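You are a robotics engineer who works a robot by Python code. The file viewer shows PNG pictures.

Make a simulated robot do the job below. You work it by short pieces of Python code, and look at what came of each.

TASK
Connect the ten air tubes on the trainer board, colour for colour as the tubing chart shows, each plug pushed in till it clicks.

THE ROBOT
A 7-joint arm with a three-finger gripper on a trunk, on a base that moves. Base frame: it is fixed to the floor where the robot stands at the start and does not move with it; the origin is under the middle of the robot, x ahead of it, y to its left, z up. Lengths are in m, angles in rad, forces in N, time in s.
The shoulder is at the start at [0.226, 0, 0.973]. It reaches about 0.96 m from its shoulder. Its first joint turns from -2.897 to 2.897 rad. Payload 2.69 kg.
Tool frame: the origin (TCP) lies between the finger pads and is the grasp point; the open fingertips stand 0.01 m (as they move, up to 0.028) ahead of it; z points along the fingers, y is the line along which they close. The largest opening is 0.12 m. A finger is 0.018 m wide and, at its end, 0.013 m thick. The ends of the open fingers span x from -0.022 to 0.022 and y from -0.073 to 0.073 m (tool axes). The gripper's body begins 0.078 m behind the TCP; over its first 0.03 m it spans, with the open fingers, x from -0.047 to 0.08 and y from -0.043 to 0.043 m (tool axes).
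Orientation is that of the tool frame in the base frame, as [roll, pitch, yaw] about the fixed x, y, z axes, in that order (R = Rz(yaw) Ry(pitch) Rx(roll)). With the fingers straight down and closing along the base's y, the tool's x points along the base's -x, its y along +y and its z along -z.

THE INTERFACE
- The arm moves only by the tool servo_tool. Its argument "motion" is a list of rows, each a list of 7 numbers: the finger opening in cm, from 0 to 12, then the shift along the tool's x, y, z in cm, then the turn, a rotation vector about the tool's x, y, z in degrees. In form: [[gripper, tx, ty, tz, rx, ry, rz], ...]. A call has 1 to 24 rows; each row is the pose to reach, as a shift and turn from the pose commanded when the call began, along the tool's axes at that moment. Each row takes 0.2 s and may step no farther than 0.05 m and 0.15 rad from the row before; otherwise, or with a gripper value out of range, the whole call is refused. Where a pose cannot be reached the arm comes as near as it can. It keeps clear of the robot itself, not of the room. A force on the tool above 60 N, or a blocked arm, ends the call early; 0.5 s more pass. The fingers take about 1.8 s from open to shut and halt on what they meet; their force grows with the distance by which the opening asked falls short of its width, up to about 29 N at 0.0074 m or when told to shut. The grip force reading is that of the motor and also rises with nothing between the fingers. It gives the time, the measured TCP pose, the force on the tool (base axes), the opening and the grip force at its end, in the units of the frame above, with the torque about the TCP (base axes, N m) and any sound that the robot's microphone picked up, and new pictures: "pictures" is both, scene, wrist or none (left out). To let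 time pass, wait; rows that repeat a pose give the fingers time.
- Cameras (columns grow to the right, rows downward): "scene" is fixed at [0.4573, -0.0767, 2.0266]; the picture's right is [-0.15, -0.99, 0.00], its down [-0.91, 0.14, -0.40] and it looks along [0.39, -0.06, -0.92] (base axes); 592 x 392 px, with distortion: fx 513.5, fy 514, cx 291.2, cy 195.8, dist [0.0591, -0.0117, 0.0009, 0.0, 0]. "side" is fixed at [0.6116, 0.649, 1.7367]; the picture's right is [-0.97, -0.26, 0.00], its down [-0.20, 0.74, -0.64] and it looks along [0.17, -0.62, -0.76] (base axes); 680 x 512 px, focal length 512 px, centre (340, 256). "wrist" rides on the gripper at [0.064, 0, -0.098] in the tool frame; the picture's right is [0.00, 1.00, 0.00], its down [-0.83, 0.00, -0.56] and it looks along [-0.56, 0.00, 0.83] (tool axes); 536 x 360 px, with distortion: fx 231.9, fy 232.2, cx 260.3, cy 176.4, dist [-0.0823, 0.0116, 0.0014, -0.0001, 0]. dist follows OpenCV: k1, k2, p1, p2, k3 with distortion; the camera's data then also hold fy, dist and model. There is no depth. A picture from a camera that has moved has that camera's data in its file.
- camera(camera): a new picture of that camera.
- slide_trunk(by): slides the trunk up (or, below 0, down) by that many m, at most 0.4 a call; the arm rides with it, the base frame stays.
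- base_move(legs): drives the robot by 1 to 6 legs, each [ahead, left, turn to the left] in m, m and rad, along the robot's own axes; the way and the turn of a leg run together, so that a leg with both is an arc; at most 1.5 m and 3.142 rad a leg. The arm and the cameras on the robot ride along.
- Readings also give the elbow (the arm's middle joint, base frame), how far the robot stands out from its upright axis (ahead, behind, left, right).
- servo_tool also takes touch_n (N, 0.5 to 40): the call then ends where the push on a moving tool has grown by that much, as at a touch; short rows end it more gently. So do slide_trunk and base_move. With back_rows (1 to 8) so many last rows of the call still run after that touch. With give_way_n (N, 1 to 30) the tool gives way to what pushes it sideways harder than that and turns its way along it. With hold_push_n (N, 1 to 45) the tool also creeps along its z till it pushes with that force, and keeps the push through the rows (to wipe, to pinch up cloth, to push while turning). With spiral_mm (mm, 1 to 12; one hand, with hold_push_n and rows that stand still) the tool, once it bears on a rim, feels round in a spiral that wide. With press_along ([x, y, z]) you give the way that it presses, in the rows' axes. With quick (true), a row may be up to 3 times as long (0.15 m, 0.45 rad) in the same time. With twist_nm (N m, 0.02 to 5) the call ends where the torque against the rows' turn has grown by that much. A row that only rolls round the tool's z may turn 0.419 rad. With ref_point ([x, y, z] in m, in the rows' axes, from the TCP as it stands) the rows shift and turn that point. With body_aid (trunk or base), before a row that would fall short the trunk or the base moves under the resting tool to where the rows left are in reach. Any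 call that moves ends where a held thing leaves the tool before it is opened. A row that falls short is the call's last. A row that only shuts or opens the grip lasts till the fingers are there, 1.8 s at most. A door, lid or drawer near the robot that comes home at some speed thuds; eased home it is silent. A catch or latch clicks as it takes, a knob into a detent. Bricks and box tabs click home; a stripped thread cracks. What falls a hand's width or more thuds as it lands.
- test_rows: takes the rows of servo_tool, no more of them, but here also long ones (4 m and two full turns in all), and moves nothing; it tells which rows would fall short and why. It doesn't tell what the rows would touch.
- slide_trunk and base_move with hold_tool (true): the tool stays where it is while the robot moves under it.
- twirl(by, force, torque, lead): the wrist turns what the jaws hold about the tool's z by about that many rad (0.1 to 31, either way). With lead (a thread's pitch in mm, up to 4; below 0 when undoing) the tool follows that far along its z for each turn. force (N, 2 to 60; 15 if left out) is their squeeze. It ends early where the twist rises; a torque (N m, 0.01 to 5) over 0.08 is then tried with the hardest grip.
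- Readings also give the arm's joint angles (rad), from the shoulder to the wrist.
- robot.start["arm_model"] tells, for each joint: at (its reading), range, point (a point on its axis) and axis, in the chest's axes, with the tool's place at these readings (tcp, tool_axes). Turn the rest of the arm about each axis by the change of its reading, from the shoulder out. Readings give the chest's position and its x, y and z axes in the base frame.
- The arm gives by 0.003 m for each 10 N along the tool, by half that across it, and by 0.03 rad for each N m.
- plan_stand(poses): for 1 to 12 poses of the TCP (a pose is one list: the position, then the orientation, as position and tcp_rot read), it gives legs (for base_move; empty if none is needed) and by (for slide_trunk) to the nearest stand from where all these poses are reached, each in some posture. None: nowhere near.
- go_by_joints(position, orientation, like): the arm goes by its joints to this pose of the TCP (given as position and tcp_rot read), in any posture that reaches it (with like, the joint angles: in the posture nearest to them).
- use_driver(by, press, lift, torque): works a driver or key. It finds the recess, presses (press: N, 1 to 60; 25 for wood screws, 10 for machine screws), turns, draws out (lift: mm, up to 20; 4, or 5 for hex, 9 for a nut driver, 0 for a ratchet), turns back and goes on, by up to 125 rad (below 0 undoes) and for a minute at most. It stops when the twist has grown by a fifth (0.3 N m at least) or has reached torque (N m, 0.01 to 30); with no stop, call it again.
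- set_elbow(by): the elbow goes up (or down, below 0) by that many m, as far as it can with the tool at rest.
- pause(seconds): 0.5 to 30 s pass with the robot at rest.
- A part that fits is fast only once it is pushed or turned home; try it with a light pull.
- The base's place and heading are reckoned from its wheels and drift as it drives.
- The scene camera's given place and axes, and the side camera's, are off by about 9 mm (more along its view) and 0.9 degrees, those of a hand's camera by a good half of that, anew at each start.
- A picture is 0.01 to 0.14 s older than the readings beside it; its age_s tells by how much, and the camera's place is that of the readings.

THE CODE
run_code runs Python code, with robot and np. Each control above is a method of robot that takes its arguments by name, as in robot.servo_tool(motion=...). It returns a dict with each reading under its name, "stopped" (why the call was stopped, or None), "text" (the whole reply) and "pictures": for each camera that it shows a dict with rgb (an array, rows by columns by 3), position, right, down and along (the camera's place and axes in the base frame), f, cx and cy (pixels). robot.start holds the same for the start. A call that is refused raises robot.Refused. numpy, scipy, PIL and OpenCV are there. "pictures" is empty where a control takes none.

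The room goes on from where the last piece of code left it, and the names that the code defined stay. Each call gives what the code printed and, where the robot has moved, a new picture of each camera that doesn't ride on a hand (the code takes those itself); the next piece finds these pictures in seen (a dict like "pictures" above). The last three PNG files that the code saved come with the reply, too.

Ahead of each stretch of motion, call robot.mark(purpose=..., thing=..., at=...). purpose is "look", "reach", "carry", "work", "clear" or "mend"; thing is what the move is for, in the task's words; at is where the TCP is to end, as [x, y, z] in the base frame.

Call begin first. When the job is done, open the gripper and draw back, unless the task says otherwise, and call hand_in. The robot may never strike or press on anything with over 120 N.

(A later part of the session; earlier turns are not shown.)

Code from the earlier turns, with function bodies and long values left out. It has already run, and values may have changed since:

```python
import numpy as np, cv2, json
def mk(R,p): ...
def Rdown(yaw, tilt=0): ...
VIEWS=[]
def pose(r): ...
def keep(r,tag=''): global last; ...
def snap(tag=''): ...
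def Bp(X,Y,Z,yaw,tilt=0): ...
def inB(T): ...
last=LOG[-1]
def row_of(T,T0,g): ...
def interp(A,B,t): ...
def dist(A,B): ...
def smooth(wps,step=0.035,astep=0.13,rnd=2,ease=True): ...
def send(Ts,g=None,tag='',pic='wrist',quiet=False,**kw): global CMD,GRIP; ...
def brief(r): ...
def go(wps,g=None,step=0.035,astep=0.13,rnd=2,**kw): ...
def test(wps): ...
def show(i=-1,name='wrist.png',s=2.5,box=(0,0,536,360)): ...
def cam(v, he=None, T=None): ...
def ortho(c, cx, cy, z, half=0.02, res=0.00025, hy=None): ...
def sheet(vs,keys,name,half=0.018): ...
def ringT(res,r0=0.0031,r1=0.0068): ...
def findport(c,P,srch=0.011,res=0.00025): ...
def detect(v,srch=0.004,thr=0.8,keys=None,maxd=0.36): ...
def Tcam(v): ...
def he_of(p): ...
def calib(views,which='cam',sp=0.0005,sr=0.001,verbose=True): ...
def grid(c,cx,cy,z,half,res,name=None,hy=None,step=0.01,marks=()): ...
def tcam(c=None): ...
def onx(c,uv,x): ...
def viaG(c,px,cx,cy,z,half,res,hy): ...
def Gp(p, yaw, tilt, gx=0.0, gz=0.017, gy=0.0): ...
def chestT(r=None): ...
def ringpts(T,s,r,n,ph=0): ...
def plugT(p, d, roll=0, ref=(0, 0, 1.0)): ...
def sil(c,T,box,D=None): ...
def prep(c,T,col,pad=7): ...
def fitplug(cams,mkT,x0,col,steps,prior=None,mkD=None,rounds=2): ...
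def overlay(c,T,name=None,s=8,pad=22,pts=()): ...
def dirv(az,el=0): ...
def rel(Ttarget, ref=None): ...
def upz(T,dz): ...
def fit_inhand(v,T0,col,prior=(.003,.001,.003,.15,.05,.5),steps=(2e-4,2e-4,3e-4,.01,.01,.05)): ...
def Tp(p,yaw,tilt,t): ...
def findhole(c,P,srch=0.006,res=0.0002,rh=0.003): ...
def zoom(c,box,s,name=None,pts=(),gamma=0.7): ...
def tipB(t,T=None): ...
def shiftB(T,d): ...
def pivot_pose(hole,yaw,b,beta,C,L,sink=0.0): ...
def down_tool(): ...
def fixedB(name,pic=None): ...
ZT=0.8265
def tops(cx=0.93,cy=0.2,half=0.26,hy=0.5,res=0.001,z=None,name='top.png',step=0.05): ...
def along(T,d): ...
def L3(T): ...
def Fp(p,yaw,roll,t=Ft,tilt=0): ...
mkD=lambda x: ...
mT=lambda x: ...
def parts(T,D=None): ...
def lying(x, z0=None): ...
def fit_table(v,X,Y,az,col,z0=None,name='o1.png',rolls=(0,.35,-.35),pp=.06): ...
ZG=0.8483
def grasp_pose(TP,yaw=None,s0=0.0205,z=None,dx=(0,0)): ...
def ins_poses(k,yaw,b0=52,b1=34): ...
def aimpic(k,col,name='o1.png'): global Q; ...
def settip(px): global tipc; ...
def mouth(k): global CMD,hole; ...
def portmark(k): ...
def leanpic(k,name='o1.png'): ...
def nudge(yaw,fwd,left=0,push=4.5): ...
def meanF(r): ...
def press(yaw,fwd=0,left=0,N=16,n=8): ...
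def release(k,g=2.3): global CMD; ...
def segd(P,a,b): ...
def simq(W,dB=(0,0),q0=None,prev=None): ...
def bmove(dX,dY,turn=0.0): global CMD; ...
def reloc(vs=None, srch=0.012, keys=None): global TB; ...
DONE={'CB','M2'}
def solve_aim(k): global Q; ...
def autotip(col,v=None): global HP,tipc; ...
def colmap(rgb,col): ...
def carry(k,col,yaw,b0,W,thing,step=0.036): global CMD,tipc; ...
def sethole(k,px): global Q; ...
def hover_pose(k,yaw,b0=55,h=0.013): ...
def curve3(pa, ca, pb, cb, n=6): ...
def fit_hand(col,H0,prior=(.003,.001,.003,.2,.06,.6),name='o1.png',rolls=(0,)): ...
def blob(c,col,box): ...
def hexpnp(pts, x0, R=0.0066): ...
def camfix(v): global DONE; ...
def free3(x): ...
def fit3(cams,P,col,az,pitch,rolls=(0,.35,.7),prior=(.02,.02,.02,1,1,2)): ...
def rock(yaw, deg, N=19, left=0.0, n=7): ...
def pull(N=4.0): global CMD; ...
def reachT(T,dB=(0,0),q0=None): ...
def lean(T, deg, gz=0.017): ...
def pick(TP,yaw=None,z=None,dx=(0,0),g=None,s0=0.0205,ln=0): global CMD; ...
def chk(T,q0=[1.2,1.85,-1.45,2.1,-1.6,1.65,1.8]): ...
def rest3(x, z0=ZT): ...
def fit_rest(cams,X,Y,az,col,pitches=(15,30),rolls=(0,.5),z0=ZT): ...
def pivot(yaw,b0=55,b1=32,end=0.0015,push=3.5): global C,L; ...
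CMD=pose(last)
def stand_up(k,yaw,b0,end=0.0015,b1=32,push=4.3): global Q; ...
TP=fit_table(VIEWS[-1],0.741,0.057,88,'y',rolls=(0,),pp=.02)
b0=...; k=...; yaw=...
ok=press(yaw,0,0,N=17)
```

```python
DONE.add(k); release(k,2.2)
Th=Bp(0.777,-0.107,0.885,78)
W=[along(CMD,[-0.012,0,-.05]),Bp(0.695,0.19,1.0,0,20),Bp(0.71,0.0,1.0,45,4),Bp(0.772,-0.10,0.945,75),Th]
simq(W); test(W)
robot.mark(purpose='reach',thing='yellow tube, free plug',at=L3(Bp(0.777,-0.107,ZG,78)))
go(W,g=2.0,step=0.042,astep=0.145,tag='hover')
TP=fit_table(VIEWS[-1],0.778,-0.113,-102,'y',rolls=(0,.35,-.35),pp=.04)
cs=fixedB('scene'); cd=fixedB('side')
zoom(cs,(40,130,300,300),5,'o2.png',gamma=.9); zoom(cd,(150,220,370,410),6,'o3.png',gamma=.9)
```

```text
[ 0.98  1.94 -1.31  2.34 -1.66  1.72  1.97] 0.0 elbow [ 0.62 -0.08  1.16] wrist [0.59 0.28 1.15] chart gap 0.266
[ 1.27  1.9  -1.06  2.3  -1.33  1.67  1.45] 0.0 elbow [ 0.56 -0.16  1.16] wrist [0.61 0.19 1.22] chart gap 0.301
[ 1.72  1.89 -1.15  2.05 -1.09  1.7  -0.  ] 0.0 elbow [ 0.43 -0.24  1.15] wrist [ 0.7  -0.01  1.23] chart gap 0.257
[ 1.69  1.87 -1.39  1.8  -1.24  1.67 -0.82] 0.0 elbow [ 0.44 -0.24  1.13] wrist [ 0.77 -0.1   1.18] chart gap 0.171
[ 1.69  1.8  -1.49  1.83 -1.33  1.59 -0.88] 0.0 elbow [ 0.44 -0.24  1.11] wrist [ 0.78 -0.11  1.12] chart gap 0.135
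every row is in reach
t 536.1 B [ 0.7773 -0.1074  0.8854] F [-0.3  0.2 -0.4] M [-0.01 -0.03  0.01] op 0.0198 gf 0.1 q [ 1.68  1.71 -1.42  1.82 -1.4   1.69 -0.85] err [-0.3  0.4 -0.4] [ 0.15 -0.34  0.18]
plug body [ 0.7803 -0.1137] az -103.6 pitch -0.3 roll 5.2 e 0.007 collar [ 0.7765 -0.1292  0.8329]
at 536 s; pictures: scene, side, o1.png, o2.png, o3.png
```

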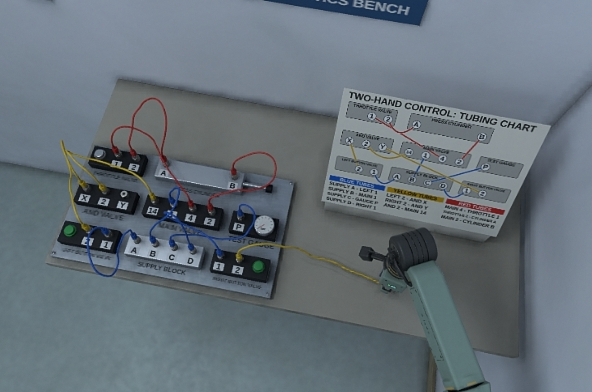

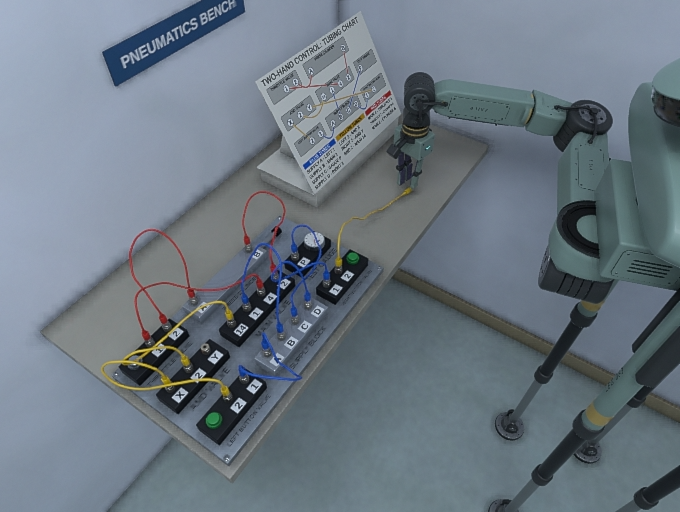

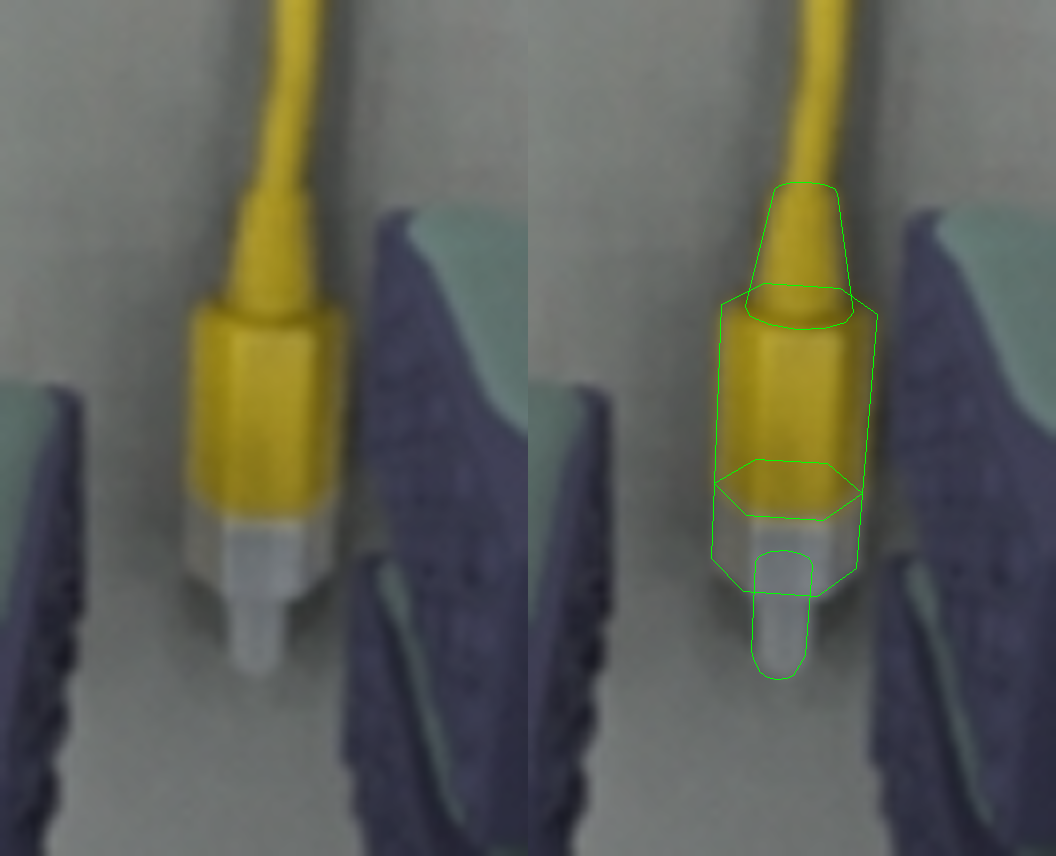

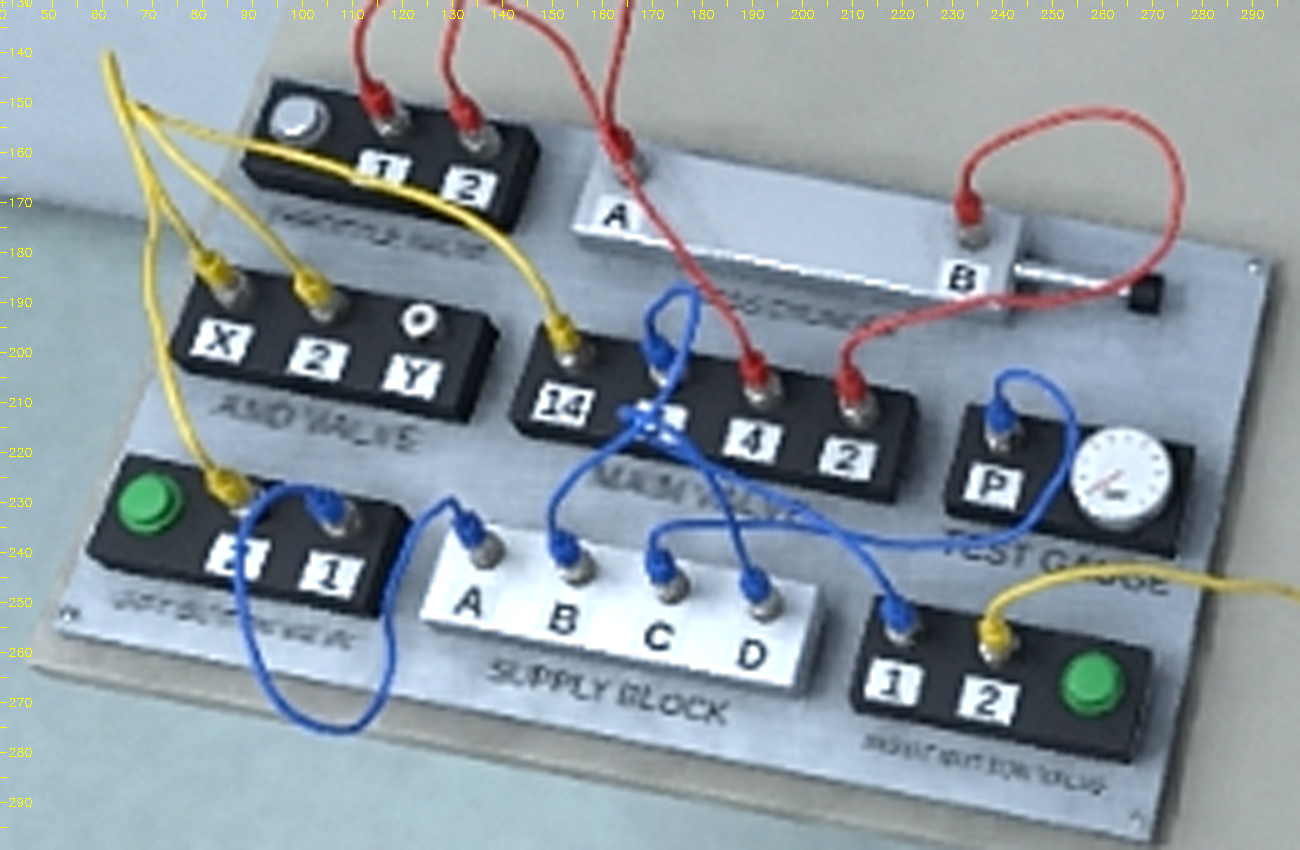

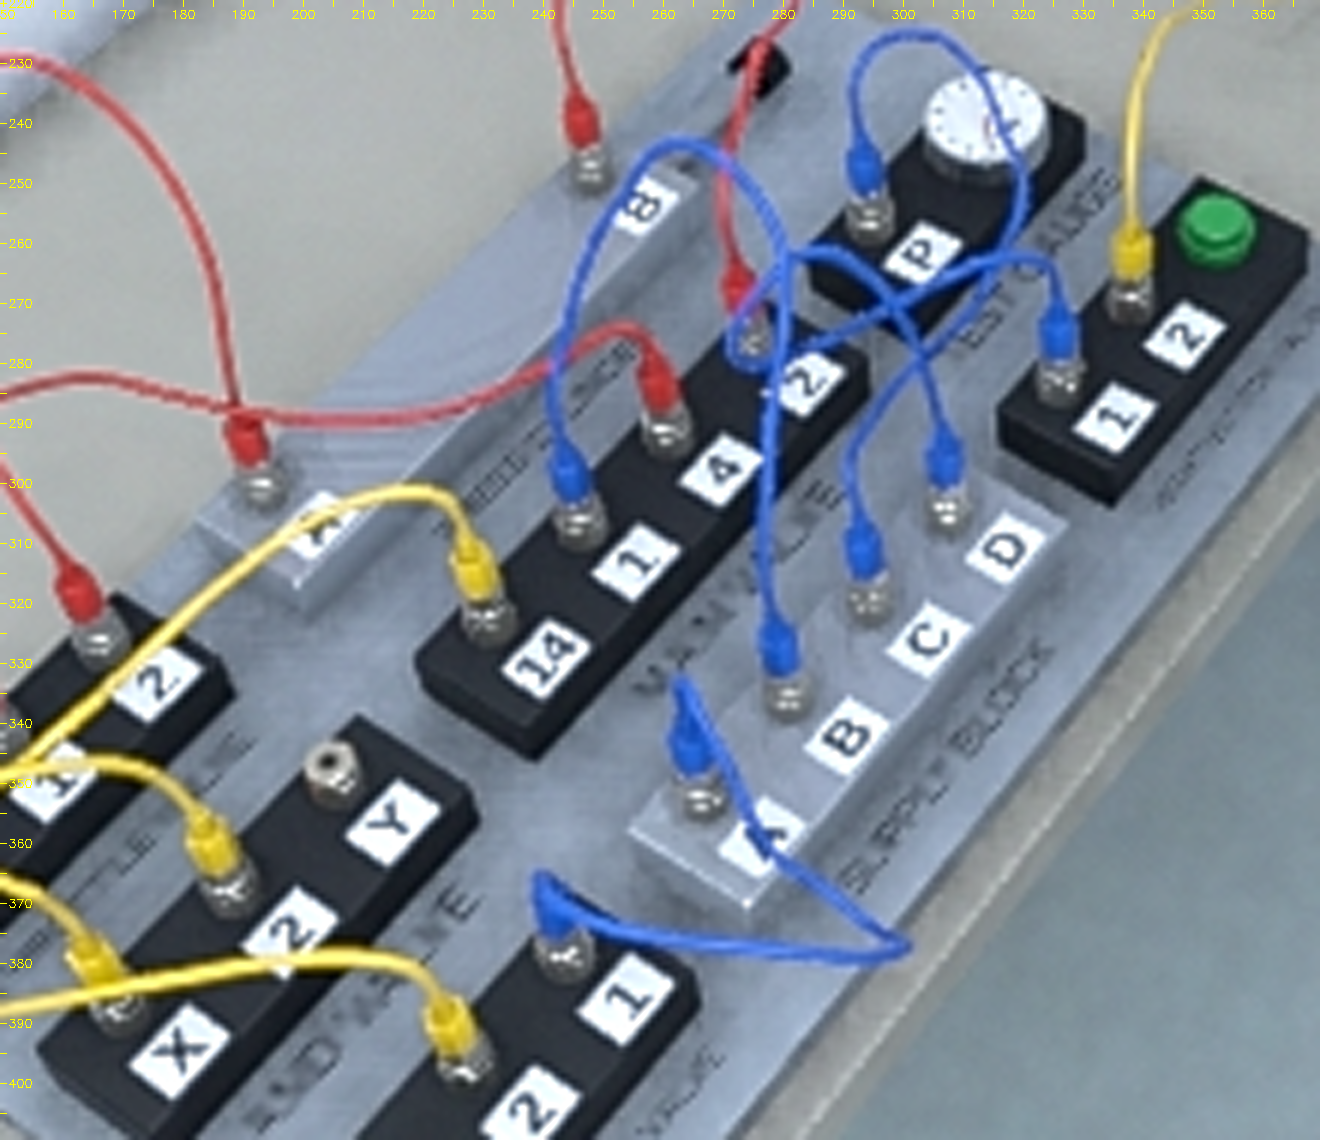

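```python
print('SB-M1'); curve3([(150,231),(156,222),(165,216),(173,207),(177.5,197),(178,188),(172,188),(169,194)],cs,[(279,320),(277,300),(279,280),(280.5,264),(277,253),(270,245.5),(262,243.5),(254,251),(246,268),(242,285),(243,294)],cd)
print('SD-R1'); curve3([(188,237),(182,224),(175,215),(168,211),(164,212),(172,218),(190,227),(206,235),(215,244)],cs,[(306,288),(301,273),(294,264),(287,261),(278,265),(272,274),(274,281),(281,279),(296,272),(310,265),(318,262),(324,264)],cd)
print('y1'); curve3([(148,187),(138,176),(125,168),(105,163),(85,157)],cs,[(227,306),(222,302),(212,302),(200,307),(180,323),(160,342),(150,350),(130,365)],cd)
```

```text
SB-M1
(150, 231) [[0.762, 0.433, 0.954]]
(156, 222) [[0.772, 0.414, 0.993]]
(165, 216) [[0.783, 0.393, 1.014]]
(173, 207) [[0.799, 0.376, 1.033]]
(177.5, 197) [[0.819, 0.371, 1.041], [0.874, 0.415, 0.897]]
(178, 188) [[0.843, 0.379, 1.03], [0.87, 0.4, 0.963]]
(172, 188) [[0.838, 0.389, 1.038], [0.858, 0.406, 0.985]]
(169, 194) [[0.815, 0.384, 1.059], [0.862, 0.424, 0.934]]
SD-R1
(188, 237) [[0.766, 0.349, 0.951], [0.752, 0.338, 0.998]]
(182, 224) [[0.777, 0.357, 0.999], [0.786, 0.365, 0.971]]
(175, 215) [[0.788, 0.373, 1.015], [0.806, 0.388, 0.963]]
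(168, 211) [[0.799, 0.394, 1.002], [0.801, 0.396, 0.995]]
(164, 212) [[0.786, 0.393, 1.027], [0.795, 0.401, 1.001]]
(172, 218) [[0.777, 0.374, 1.026], [0.793, 0.388, 0.976]]
(190, 227) [[0.782, 0.346, 0.975], [0.785, 0.349, 0.962]]
(206, 235) [[0.791, 0.322, 0.908], [0.777, 0.312, 0.953]]
(215, 244) [[0.764, 0.289, 0.945]]
y1
(148, 187) [[0.867, 0.473, 0.941]]
(138, 176) [[0.884, 0.499, 0.952]]
(125, 168) [[0.905, 0.541, 0.936]]
(105, 163) [[0.91, 0.593, 0.93]]
(85, 157) [[0.915, 0.642, 0.932]]
at 536 s; pictures: none, as the robot has not moved
```

```python
ok=pick(TP,s0=0.021); print(ok)
if ok:
    k='AY'; yaw=-25; b0=49
    Wc=[Bp(0.775,-0.085,0.915,76,0),Bp(0.70,0.06,1.10,58,0),Bp(0.66,0.26,1.17,-5,3),Bp(0.675,0.45,1.07,-55,20),Bp(0.775,0.535,1.015,-45,40)]
    simq(Wc)
    carry(k,'y',yaw,b0,Wc,'yellow tube plug to AND valve port Y')
```

```text
down: stopped True dz mm -0.5 F [ 0.7  0.5 -0.1]
t 540.1 B [ 0.7802 -0.1074  0.8477] F [0.1 0.3 0.5] M [-0.01  0.04 -0.01] op 0.0138 gf 15.1 q [ 1.68  1.66 -1.48  1.84 -1.46  1.64 -0.83] err [-0.4  0.3  0.1] [-0. -0.  0.]
   >> None | ['mean force: [-0.1, -0.13, 0.1]']
True
[ 1.67  1.84 -1.43  1.85 -1.28  1.63 -0.79] 0.0 elbow [ 0.45 -0.24  1.12] wrist [ 0.78 -0.08  1.15] chart gap 0.124
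[ 1.54  2.05 -1.01  1.87 -0.91  1.89 -0.09] 0.0 elbow [ 0.48 -0.19  1.2 ] wrist [0.7  0.06 1.34] chart gap 0.193
[ 0.94  2.15 -0.94  1.71 -0.89  2.    1.53] 0.0 elbow [ 0.59 -0.05  1.23] wrist [0.65 0.26 1.41] chart gap 0.334
[ 0.21  2.16 -1.49  1.45 -1.18  2.    2.55] 0.0 elbow [0.62 0.16 1.22] wrist [0.63 0.52 1.29] chart gap 0.374
[-0.22  2.06 -1.95  0.97 -1.55  1.97  2.1 ] 0.0 elbow [0.59 0.29 1.18] wrist [0.67 0.64 1.2 ] chart gap 0.392
t 547.5 B [0.8705 0.5402 0.9297] F [-0.1 -0.1 -0.5] M [ 0.03  0.03 -0.04] op 0.0138 gf 14.7 q [-0.12  1.95 -2.02  1.11 -1.84  1.66  1.91] err [1.5 1.3 0.7] [-0.17 -0.07  0.01]
tipc [-30.6  -1.   16. ] px [265.3 196.2] slant 1.6 e 0.05
others {} 
hole [-0.4  1.8] score 1.14
at 548 s; pictures: scene, side, w1.png, o1.png
```

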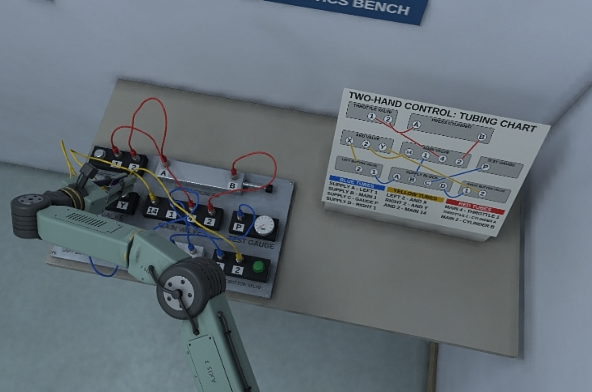

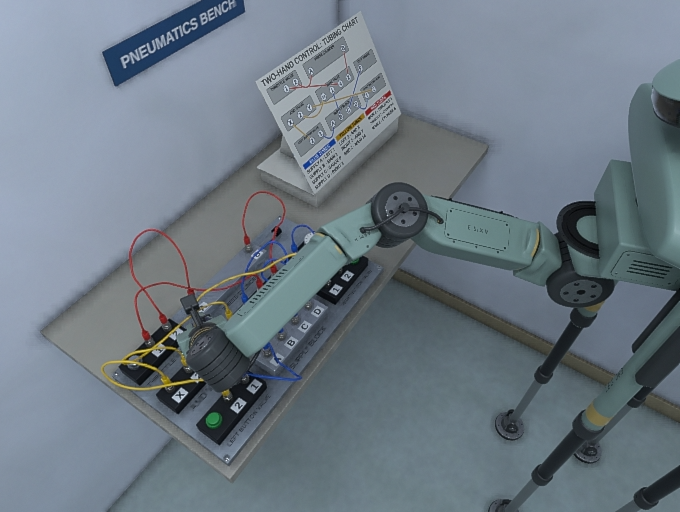

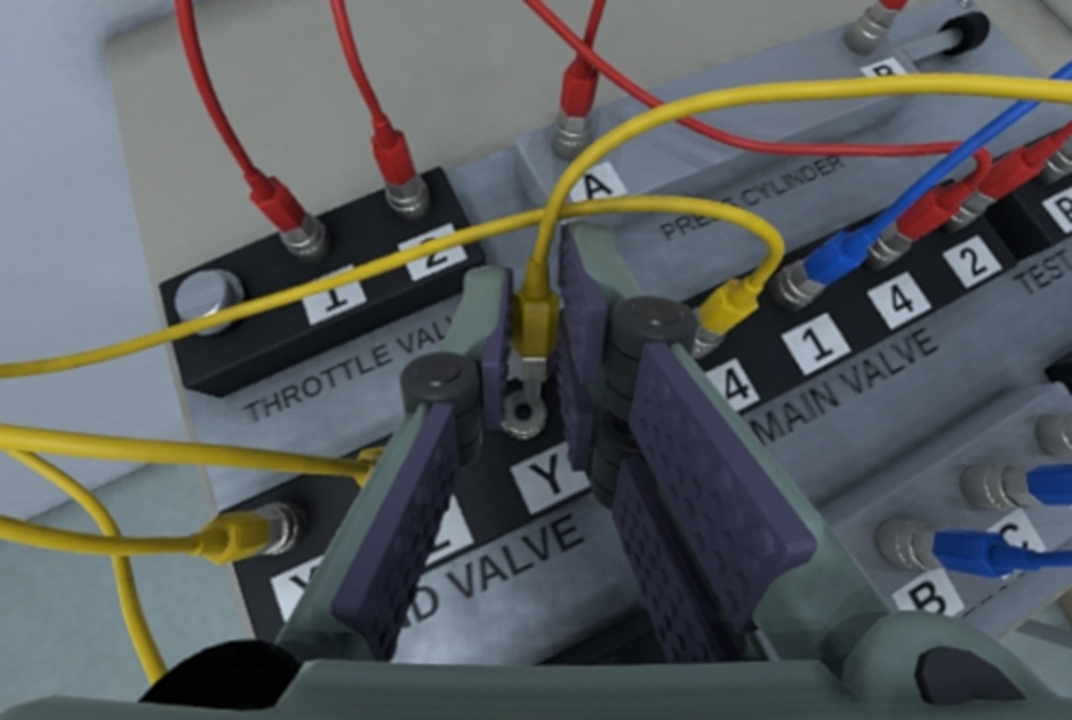

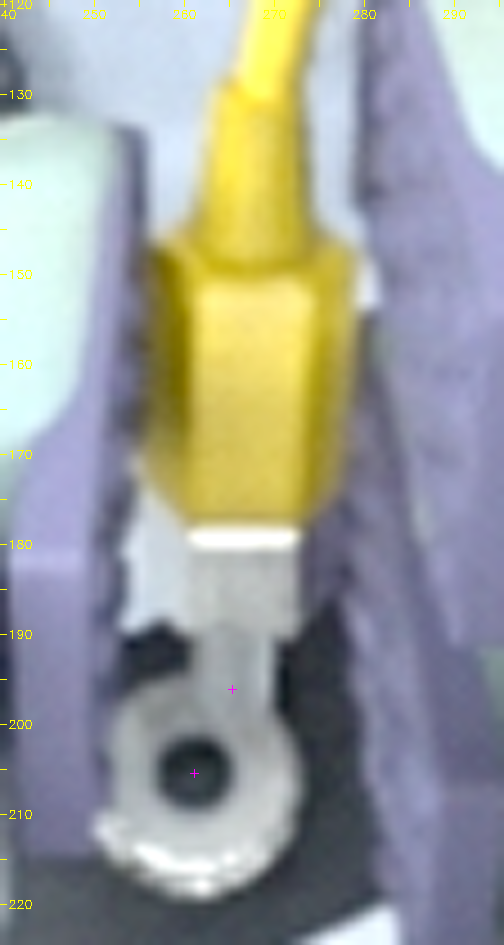

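```python
settip((265.5,195.9)); sethole(k,(261,205.5)); VIEWS[-1]['ports']={}
print(stand_up(k,yaw,b0,end=0.0003,b1=33)); show(name='w1.png',s=2)
```

```text
tipc [-30.8  -0.9  16.5]
hole [-0.4  1.9  0. ]
cam shift [ 0.4 -1.9  0. ] to go [ -2.6   4.3 -13.1]
mouth: stopped True tip over port top mm -1.4 F [-0.2 -0.2  0.8] []
pivot: F fwd,left,up [ 3.5 -1.1  3.5] op 0.012 gf 11.7 None []
port px, upright top px [[269.3, 163.6], [271.4, 160.3]]
True
at 553 s; pictures: scene, side, o1.png, w1.png
```

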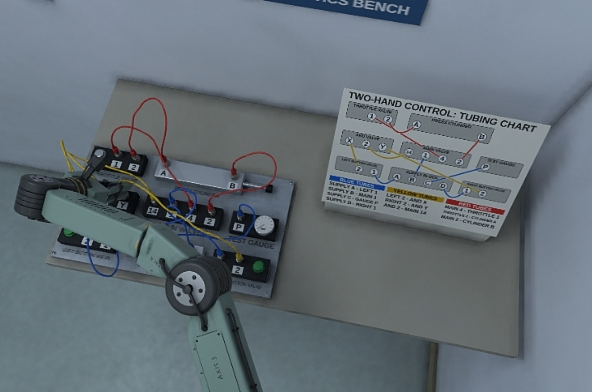

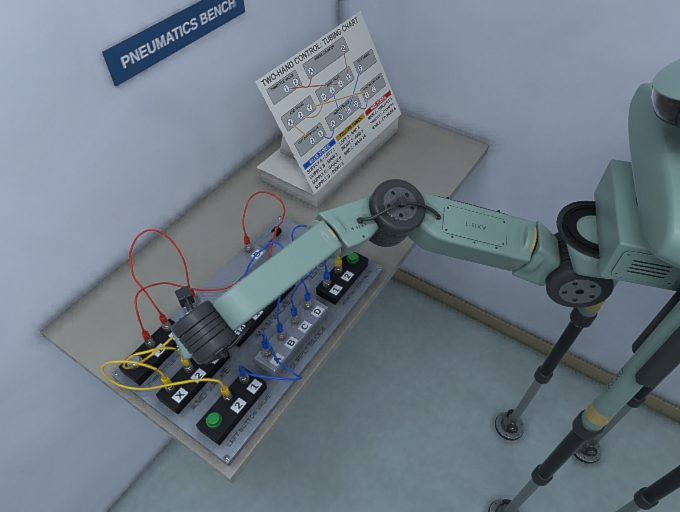

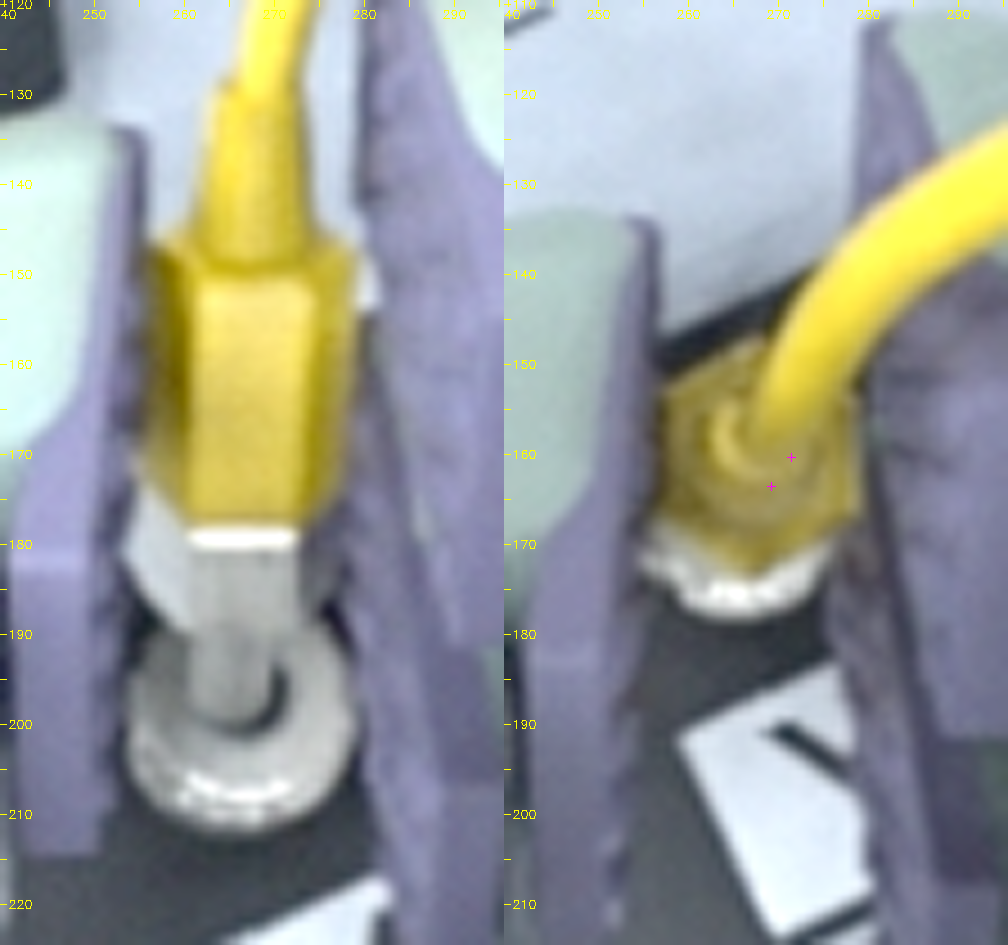

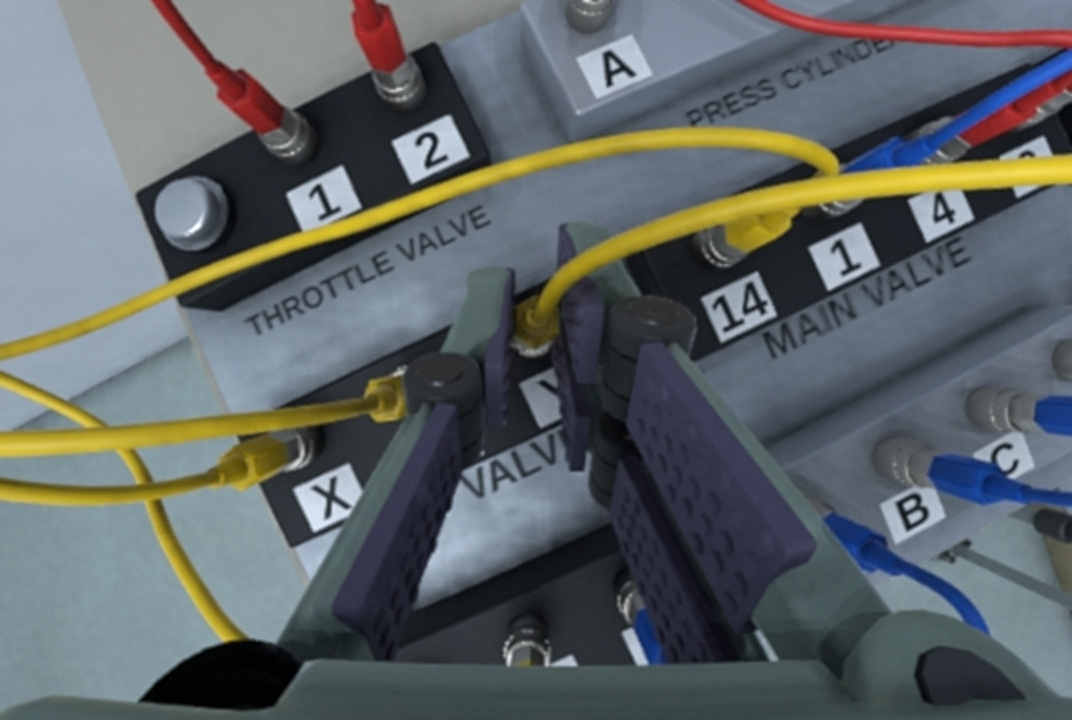

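```python
ok=press(yaw,-0.0013,0.0002,N=17)
if ok: print(pull())
leanpic(k)
```

```text
t 555.2 B [0.858  0.5505 0.913 ] F [ 2.7 -3.3 16.7] M [-0.19 -0.22  0.03] op 0.012 gf 28.5 q [-0.08  1.9  -1.9   1.03 -1.7   1.62  1.82] err [0. 0. 0.] [-0. -0.  0.]
   >> None | ['mean force: [1.72, -3.88, 11.14]', 'heard: snap']
sank mm 8.2 C over port 14.0
pull F [ 2.2 -3.5 -1.5] rise mm 0.1 []
pull F [ 2.  -3.4 -3. ] rise mm 0.1 []
True
port px, upright top px [[270.6, 162.2], [272.6, 159.6]]
at 557 s; pictures: scene, side, o1.png
```

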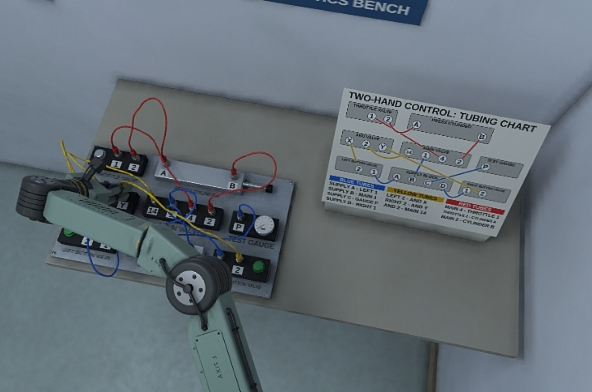

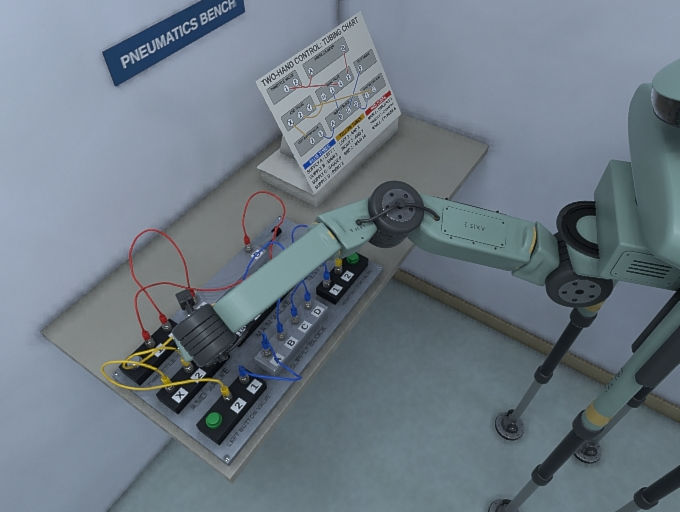

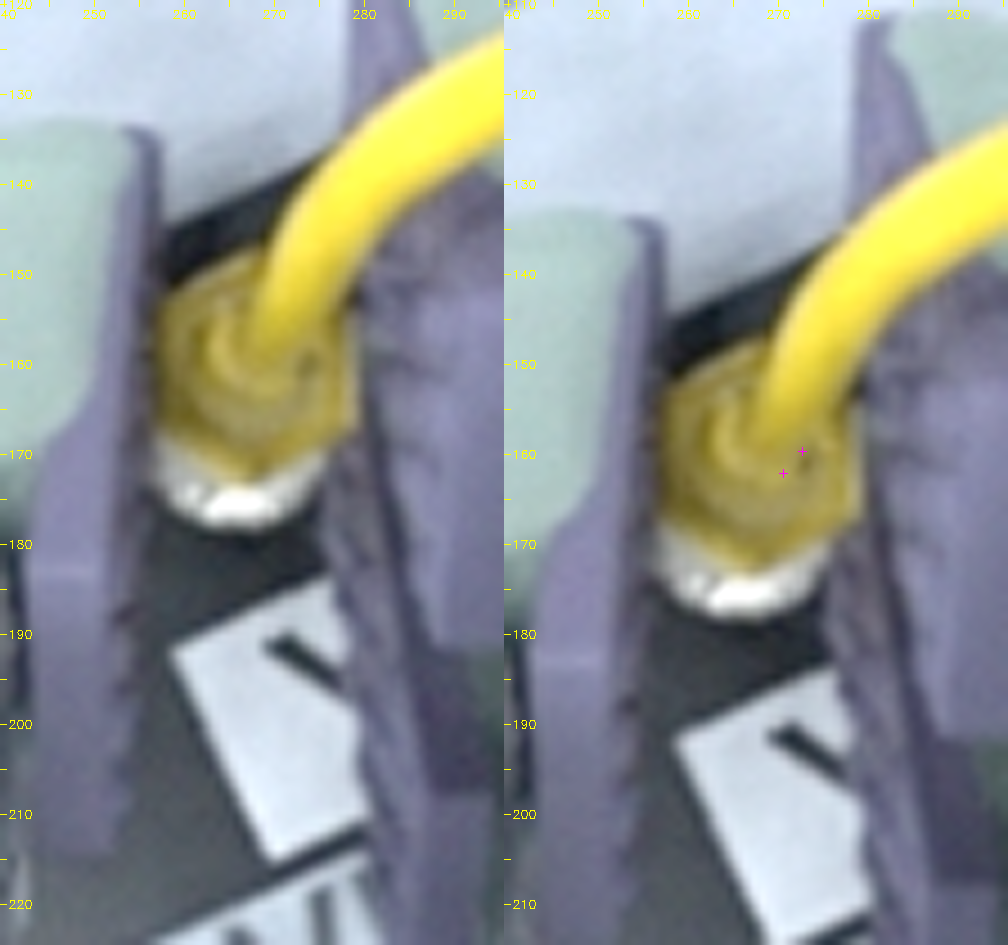

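```python
print(CMD)
print(DONE)
W=[along(CMD,[-0.012,0,-.05]), Bp(0.79,0.57,1.02,-20,30), Bp(0.62,0.40,1.06,-10,30)]
print(simq(W)); print(test(W))
show(name='w1.png',s=2)
```

```text
[[ 0.5982 -0.7     0.3901  0.9929]
 [-0.5847 -0.7141 -0.3849  0.2373]
 [ 0.548   0.0022 -0.8365  0.9131]
 [ 0.      0.      0.      1.    ]]
{'R2', 'CB', 'SD', 'T1', 'GP', 'M2', 'SC', 'M14', 'SA', 'CA', 'SB', 'R1', 'L1', 'L2', 'T2', 'M1', 'A2', 'M4', 'AX'}
[-0.11  1.9  -1.76  1.03 -1.75  1.75  1.83] 0.0 elbow [0.63 0.27 1.13] wrist [0.71 0.62 1.15] chart gap 0.349
[-0.09  1.99 -1.66  1.06 -1.68  1.82  1.74] 0.0 elbow [0.62 0.26 1.16] wrist [0.68 0.61 1.22] chart gap 0.369
[ 0.45  2.12 -1.18  2.01 -1.36  1.93  2.11] 0.0 elbow [0.64 0.09 1.22] wrist [0.5  0.42 1.26] chart gap 0.353
None
every row is in reach
None
at 557 s; pictures: scene, side, w1.png
```

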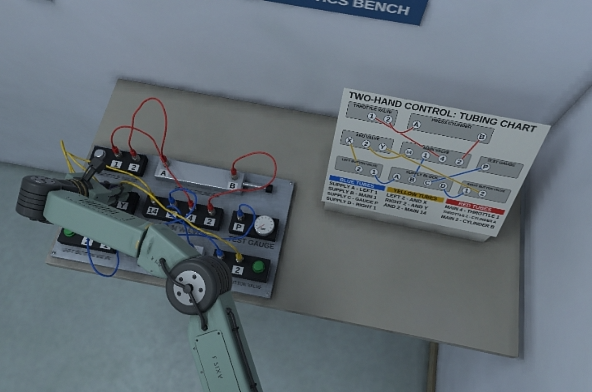

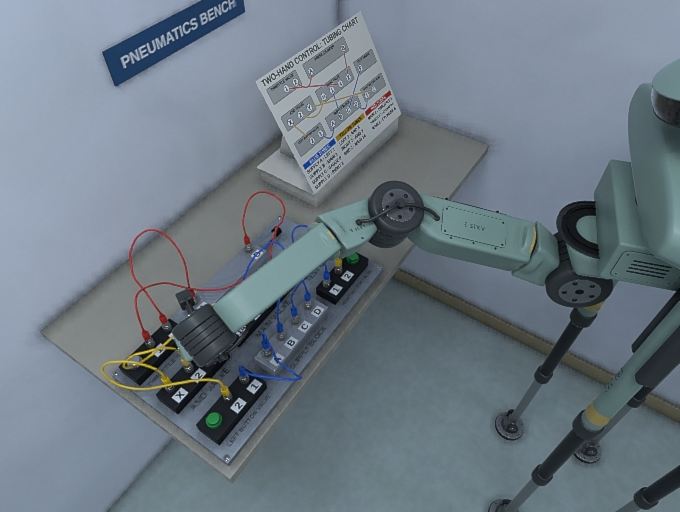

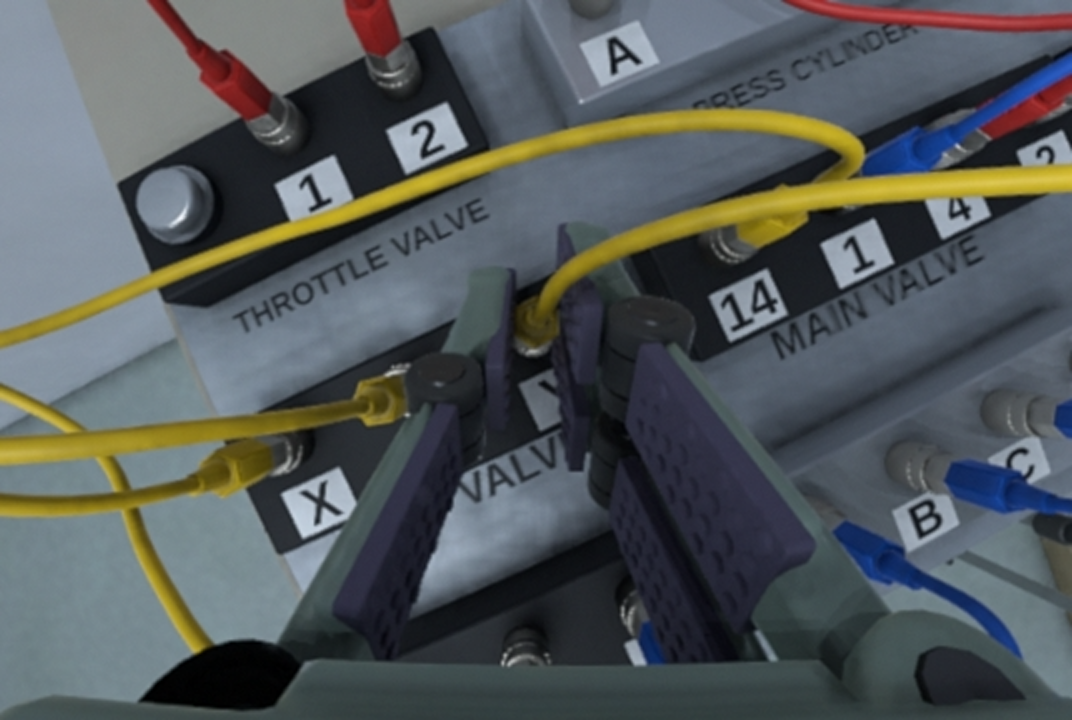

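```python
DONE.add('AY'); release('AY',2.2)
print(last['text'][:400])
W=[along(CMD,[-0.012,0,-.05]), Bp(0.79,0.57,1.02,-20,30)]
robot.mark(purpose='clear',thing='tube plug in AND valve port Y',at=L3(W[-1]))
go(W,g=2.2,step=0.035,astep=0.145)
show(name='w1.png',s=2)
```

```text
clock: 557.9
position: [0.9907, 0.2394, 0.9138]
tcp_rot: [-3.137, -0.575, -0.778]
ft_force: [0.4, -0.1, 0.4]
wrist_torque: [0.02, 0.0, 0.01]
opening: 0.022
finger_force: 0.1
joint angles: [-0.073, 1.904, -1.887, 1.033, -1.681, 1.623, 1.817]
elbow: [0.6868, 0.0344, 1.1276]
joints allow a turn about the tool's z of: [1.222, -4.712]
trunk travel left (down, up): [-0.596, 0.017]
robot x, y, heading: [
t 559.4 B [0.7918 0.5692 1.0215] F [-0.5 -1.   0.1] M [-0.01  0.01 -0.03] op 0.022 gf 0.1 q [-0.1   2.05 -1.77  1.05 -1.57  1.76  1.74] err [ 2.5  0.1 -0.3] [-0.25 -0.21  0.28]
at 559 s; pictures: scene, side, w1.png
```

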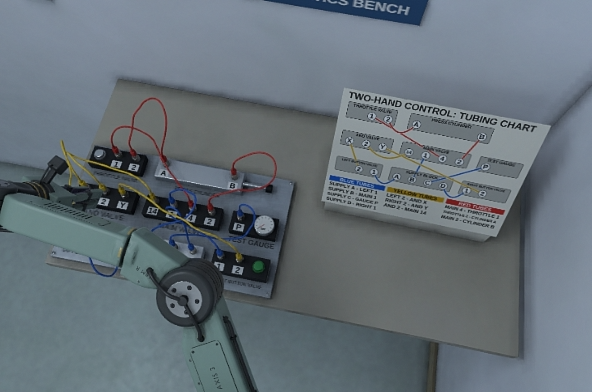

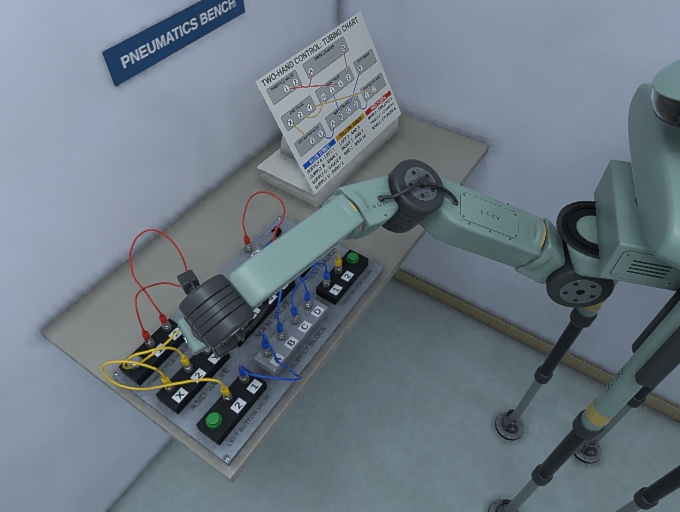

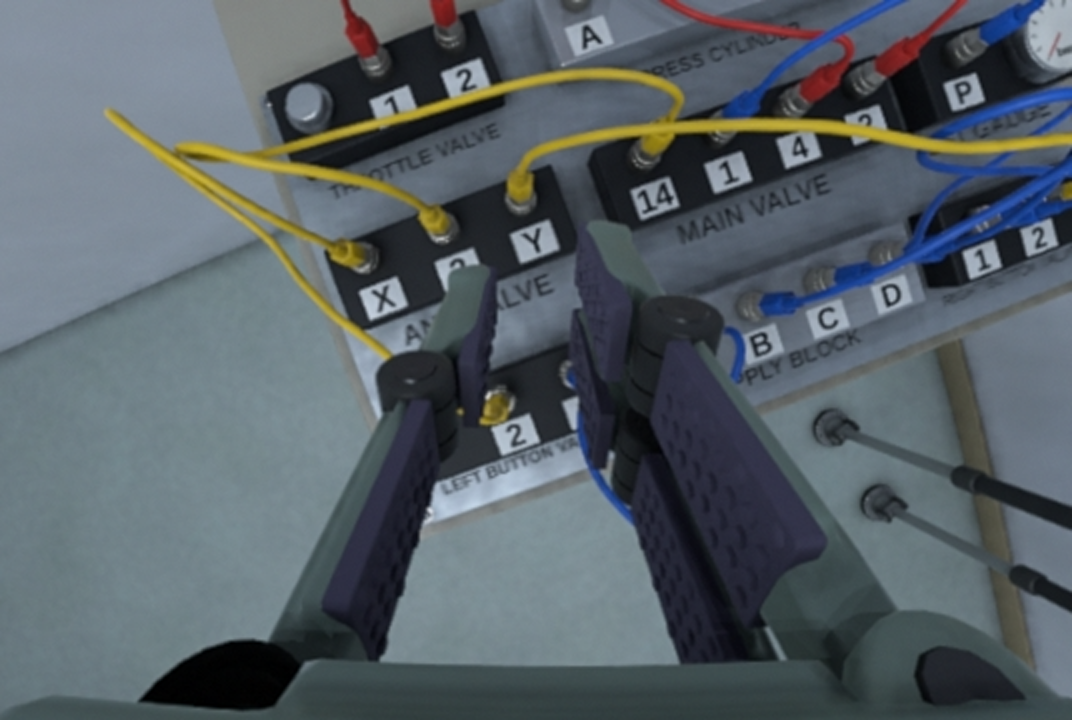

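```python
W=[Bp(0.70,0.50,1.05,-14,30), Bp(0.62,0.41,1.06,-8,32)]
simq(W); test(W)
Ts=smooth([CMD]+W,0.04,0.145,2)
gs=np.linspace(2.2,8,len(Ts)+1)[1:]; print(len(Ts),gs)
robot.mark(purpose='clear',thing='trainer board',at=L3(W[-1]))
send(Ts,g=gs)
show(name='w1.png',s=2.5)
cs=fixedB('scene'); cd=fixedB('side'); zoom(cs,(40,90,300,300),5,'o2.png',gamma=.9); zoom(cd,(90,180,390,470),4.5,'o3.png',gamma=.9)
```

```text
[ 0.17  2.08 -1.44  1.58 -1.55  1.9   1.94] 0.0 elbow [0.64 0.17 1.2 ] wrist [0.59 0.53 1.25] chart gap 0.362
[ 0.42  2.12 -1.2   2.01 -1.4   1.93  2.09] 0.0 elbow [0.64 0.1  1.22] wrist [0.5  0.43 1.26] chart gap 0.358
every row is in reach
7 [3.0286 3.8571 4.6857 5.5143 6.3429 7.1714 8.    ]
t 561.3 B [0.6194 0.4102 1.0603] F [-0.8  0.6 -0.9] M [ 0.01  0.03 -0.01] op 0.0803 gf 0.1 q [ 0.44  2.15 -1.21  2.01 -1.38  1.91  2.08] err [-0.3 -0.1 -0.6] [-0.06  0.03 -0.04]
at 561 s; pictures: scene, side, w1.png, o2.png, o3.png
```

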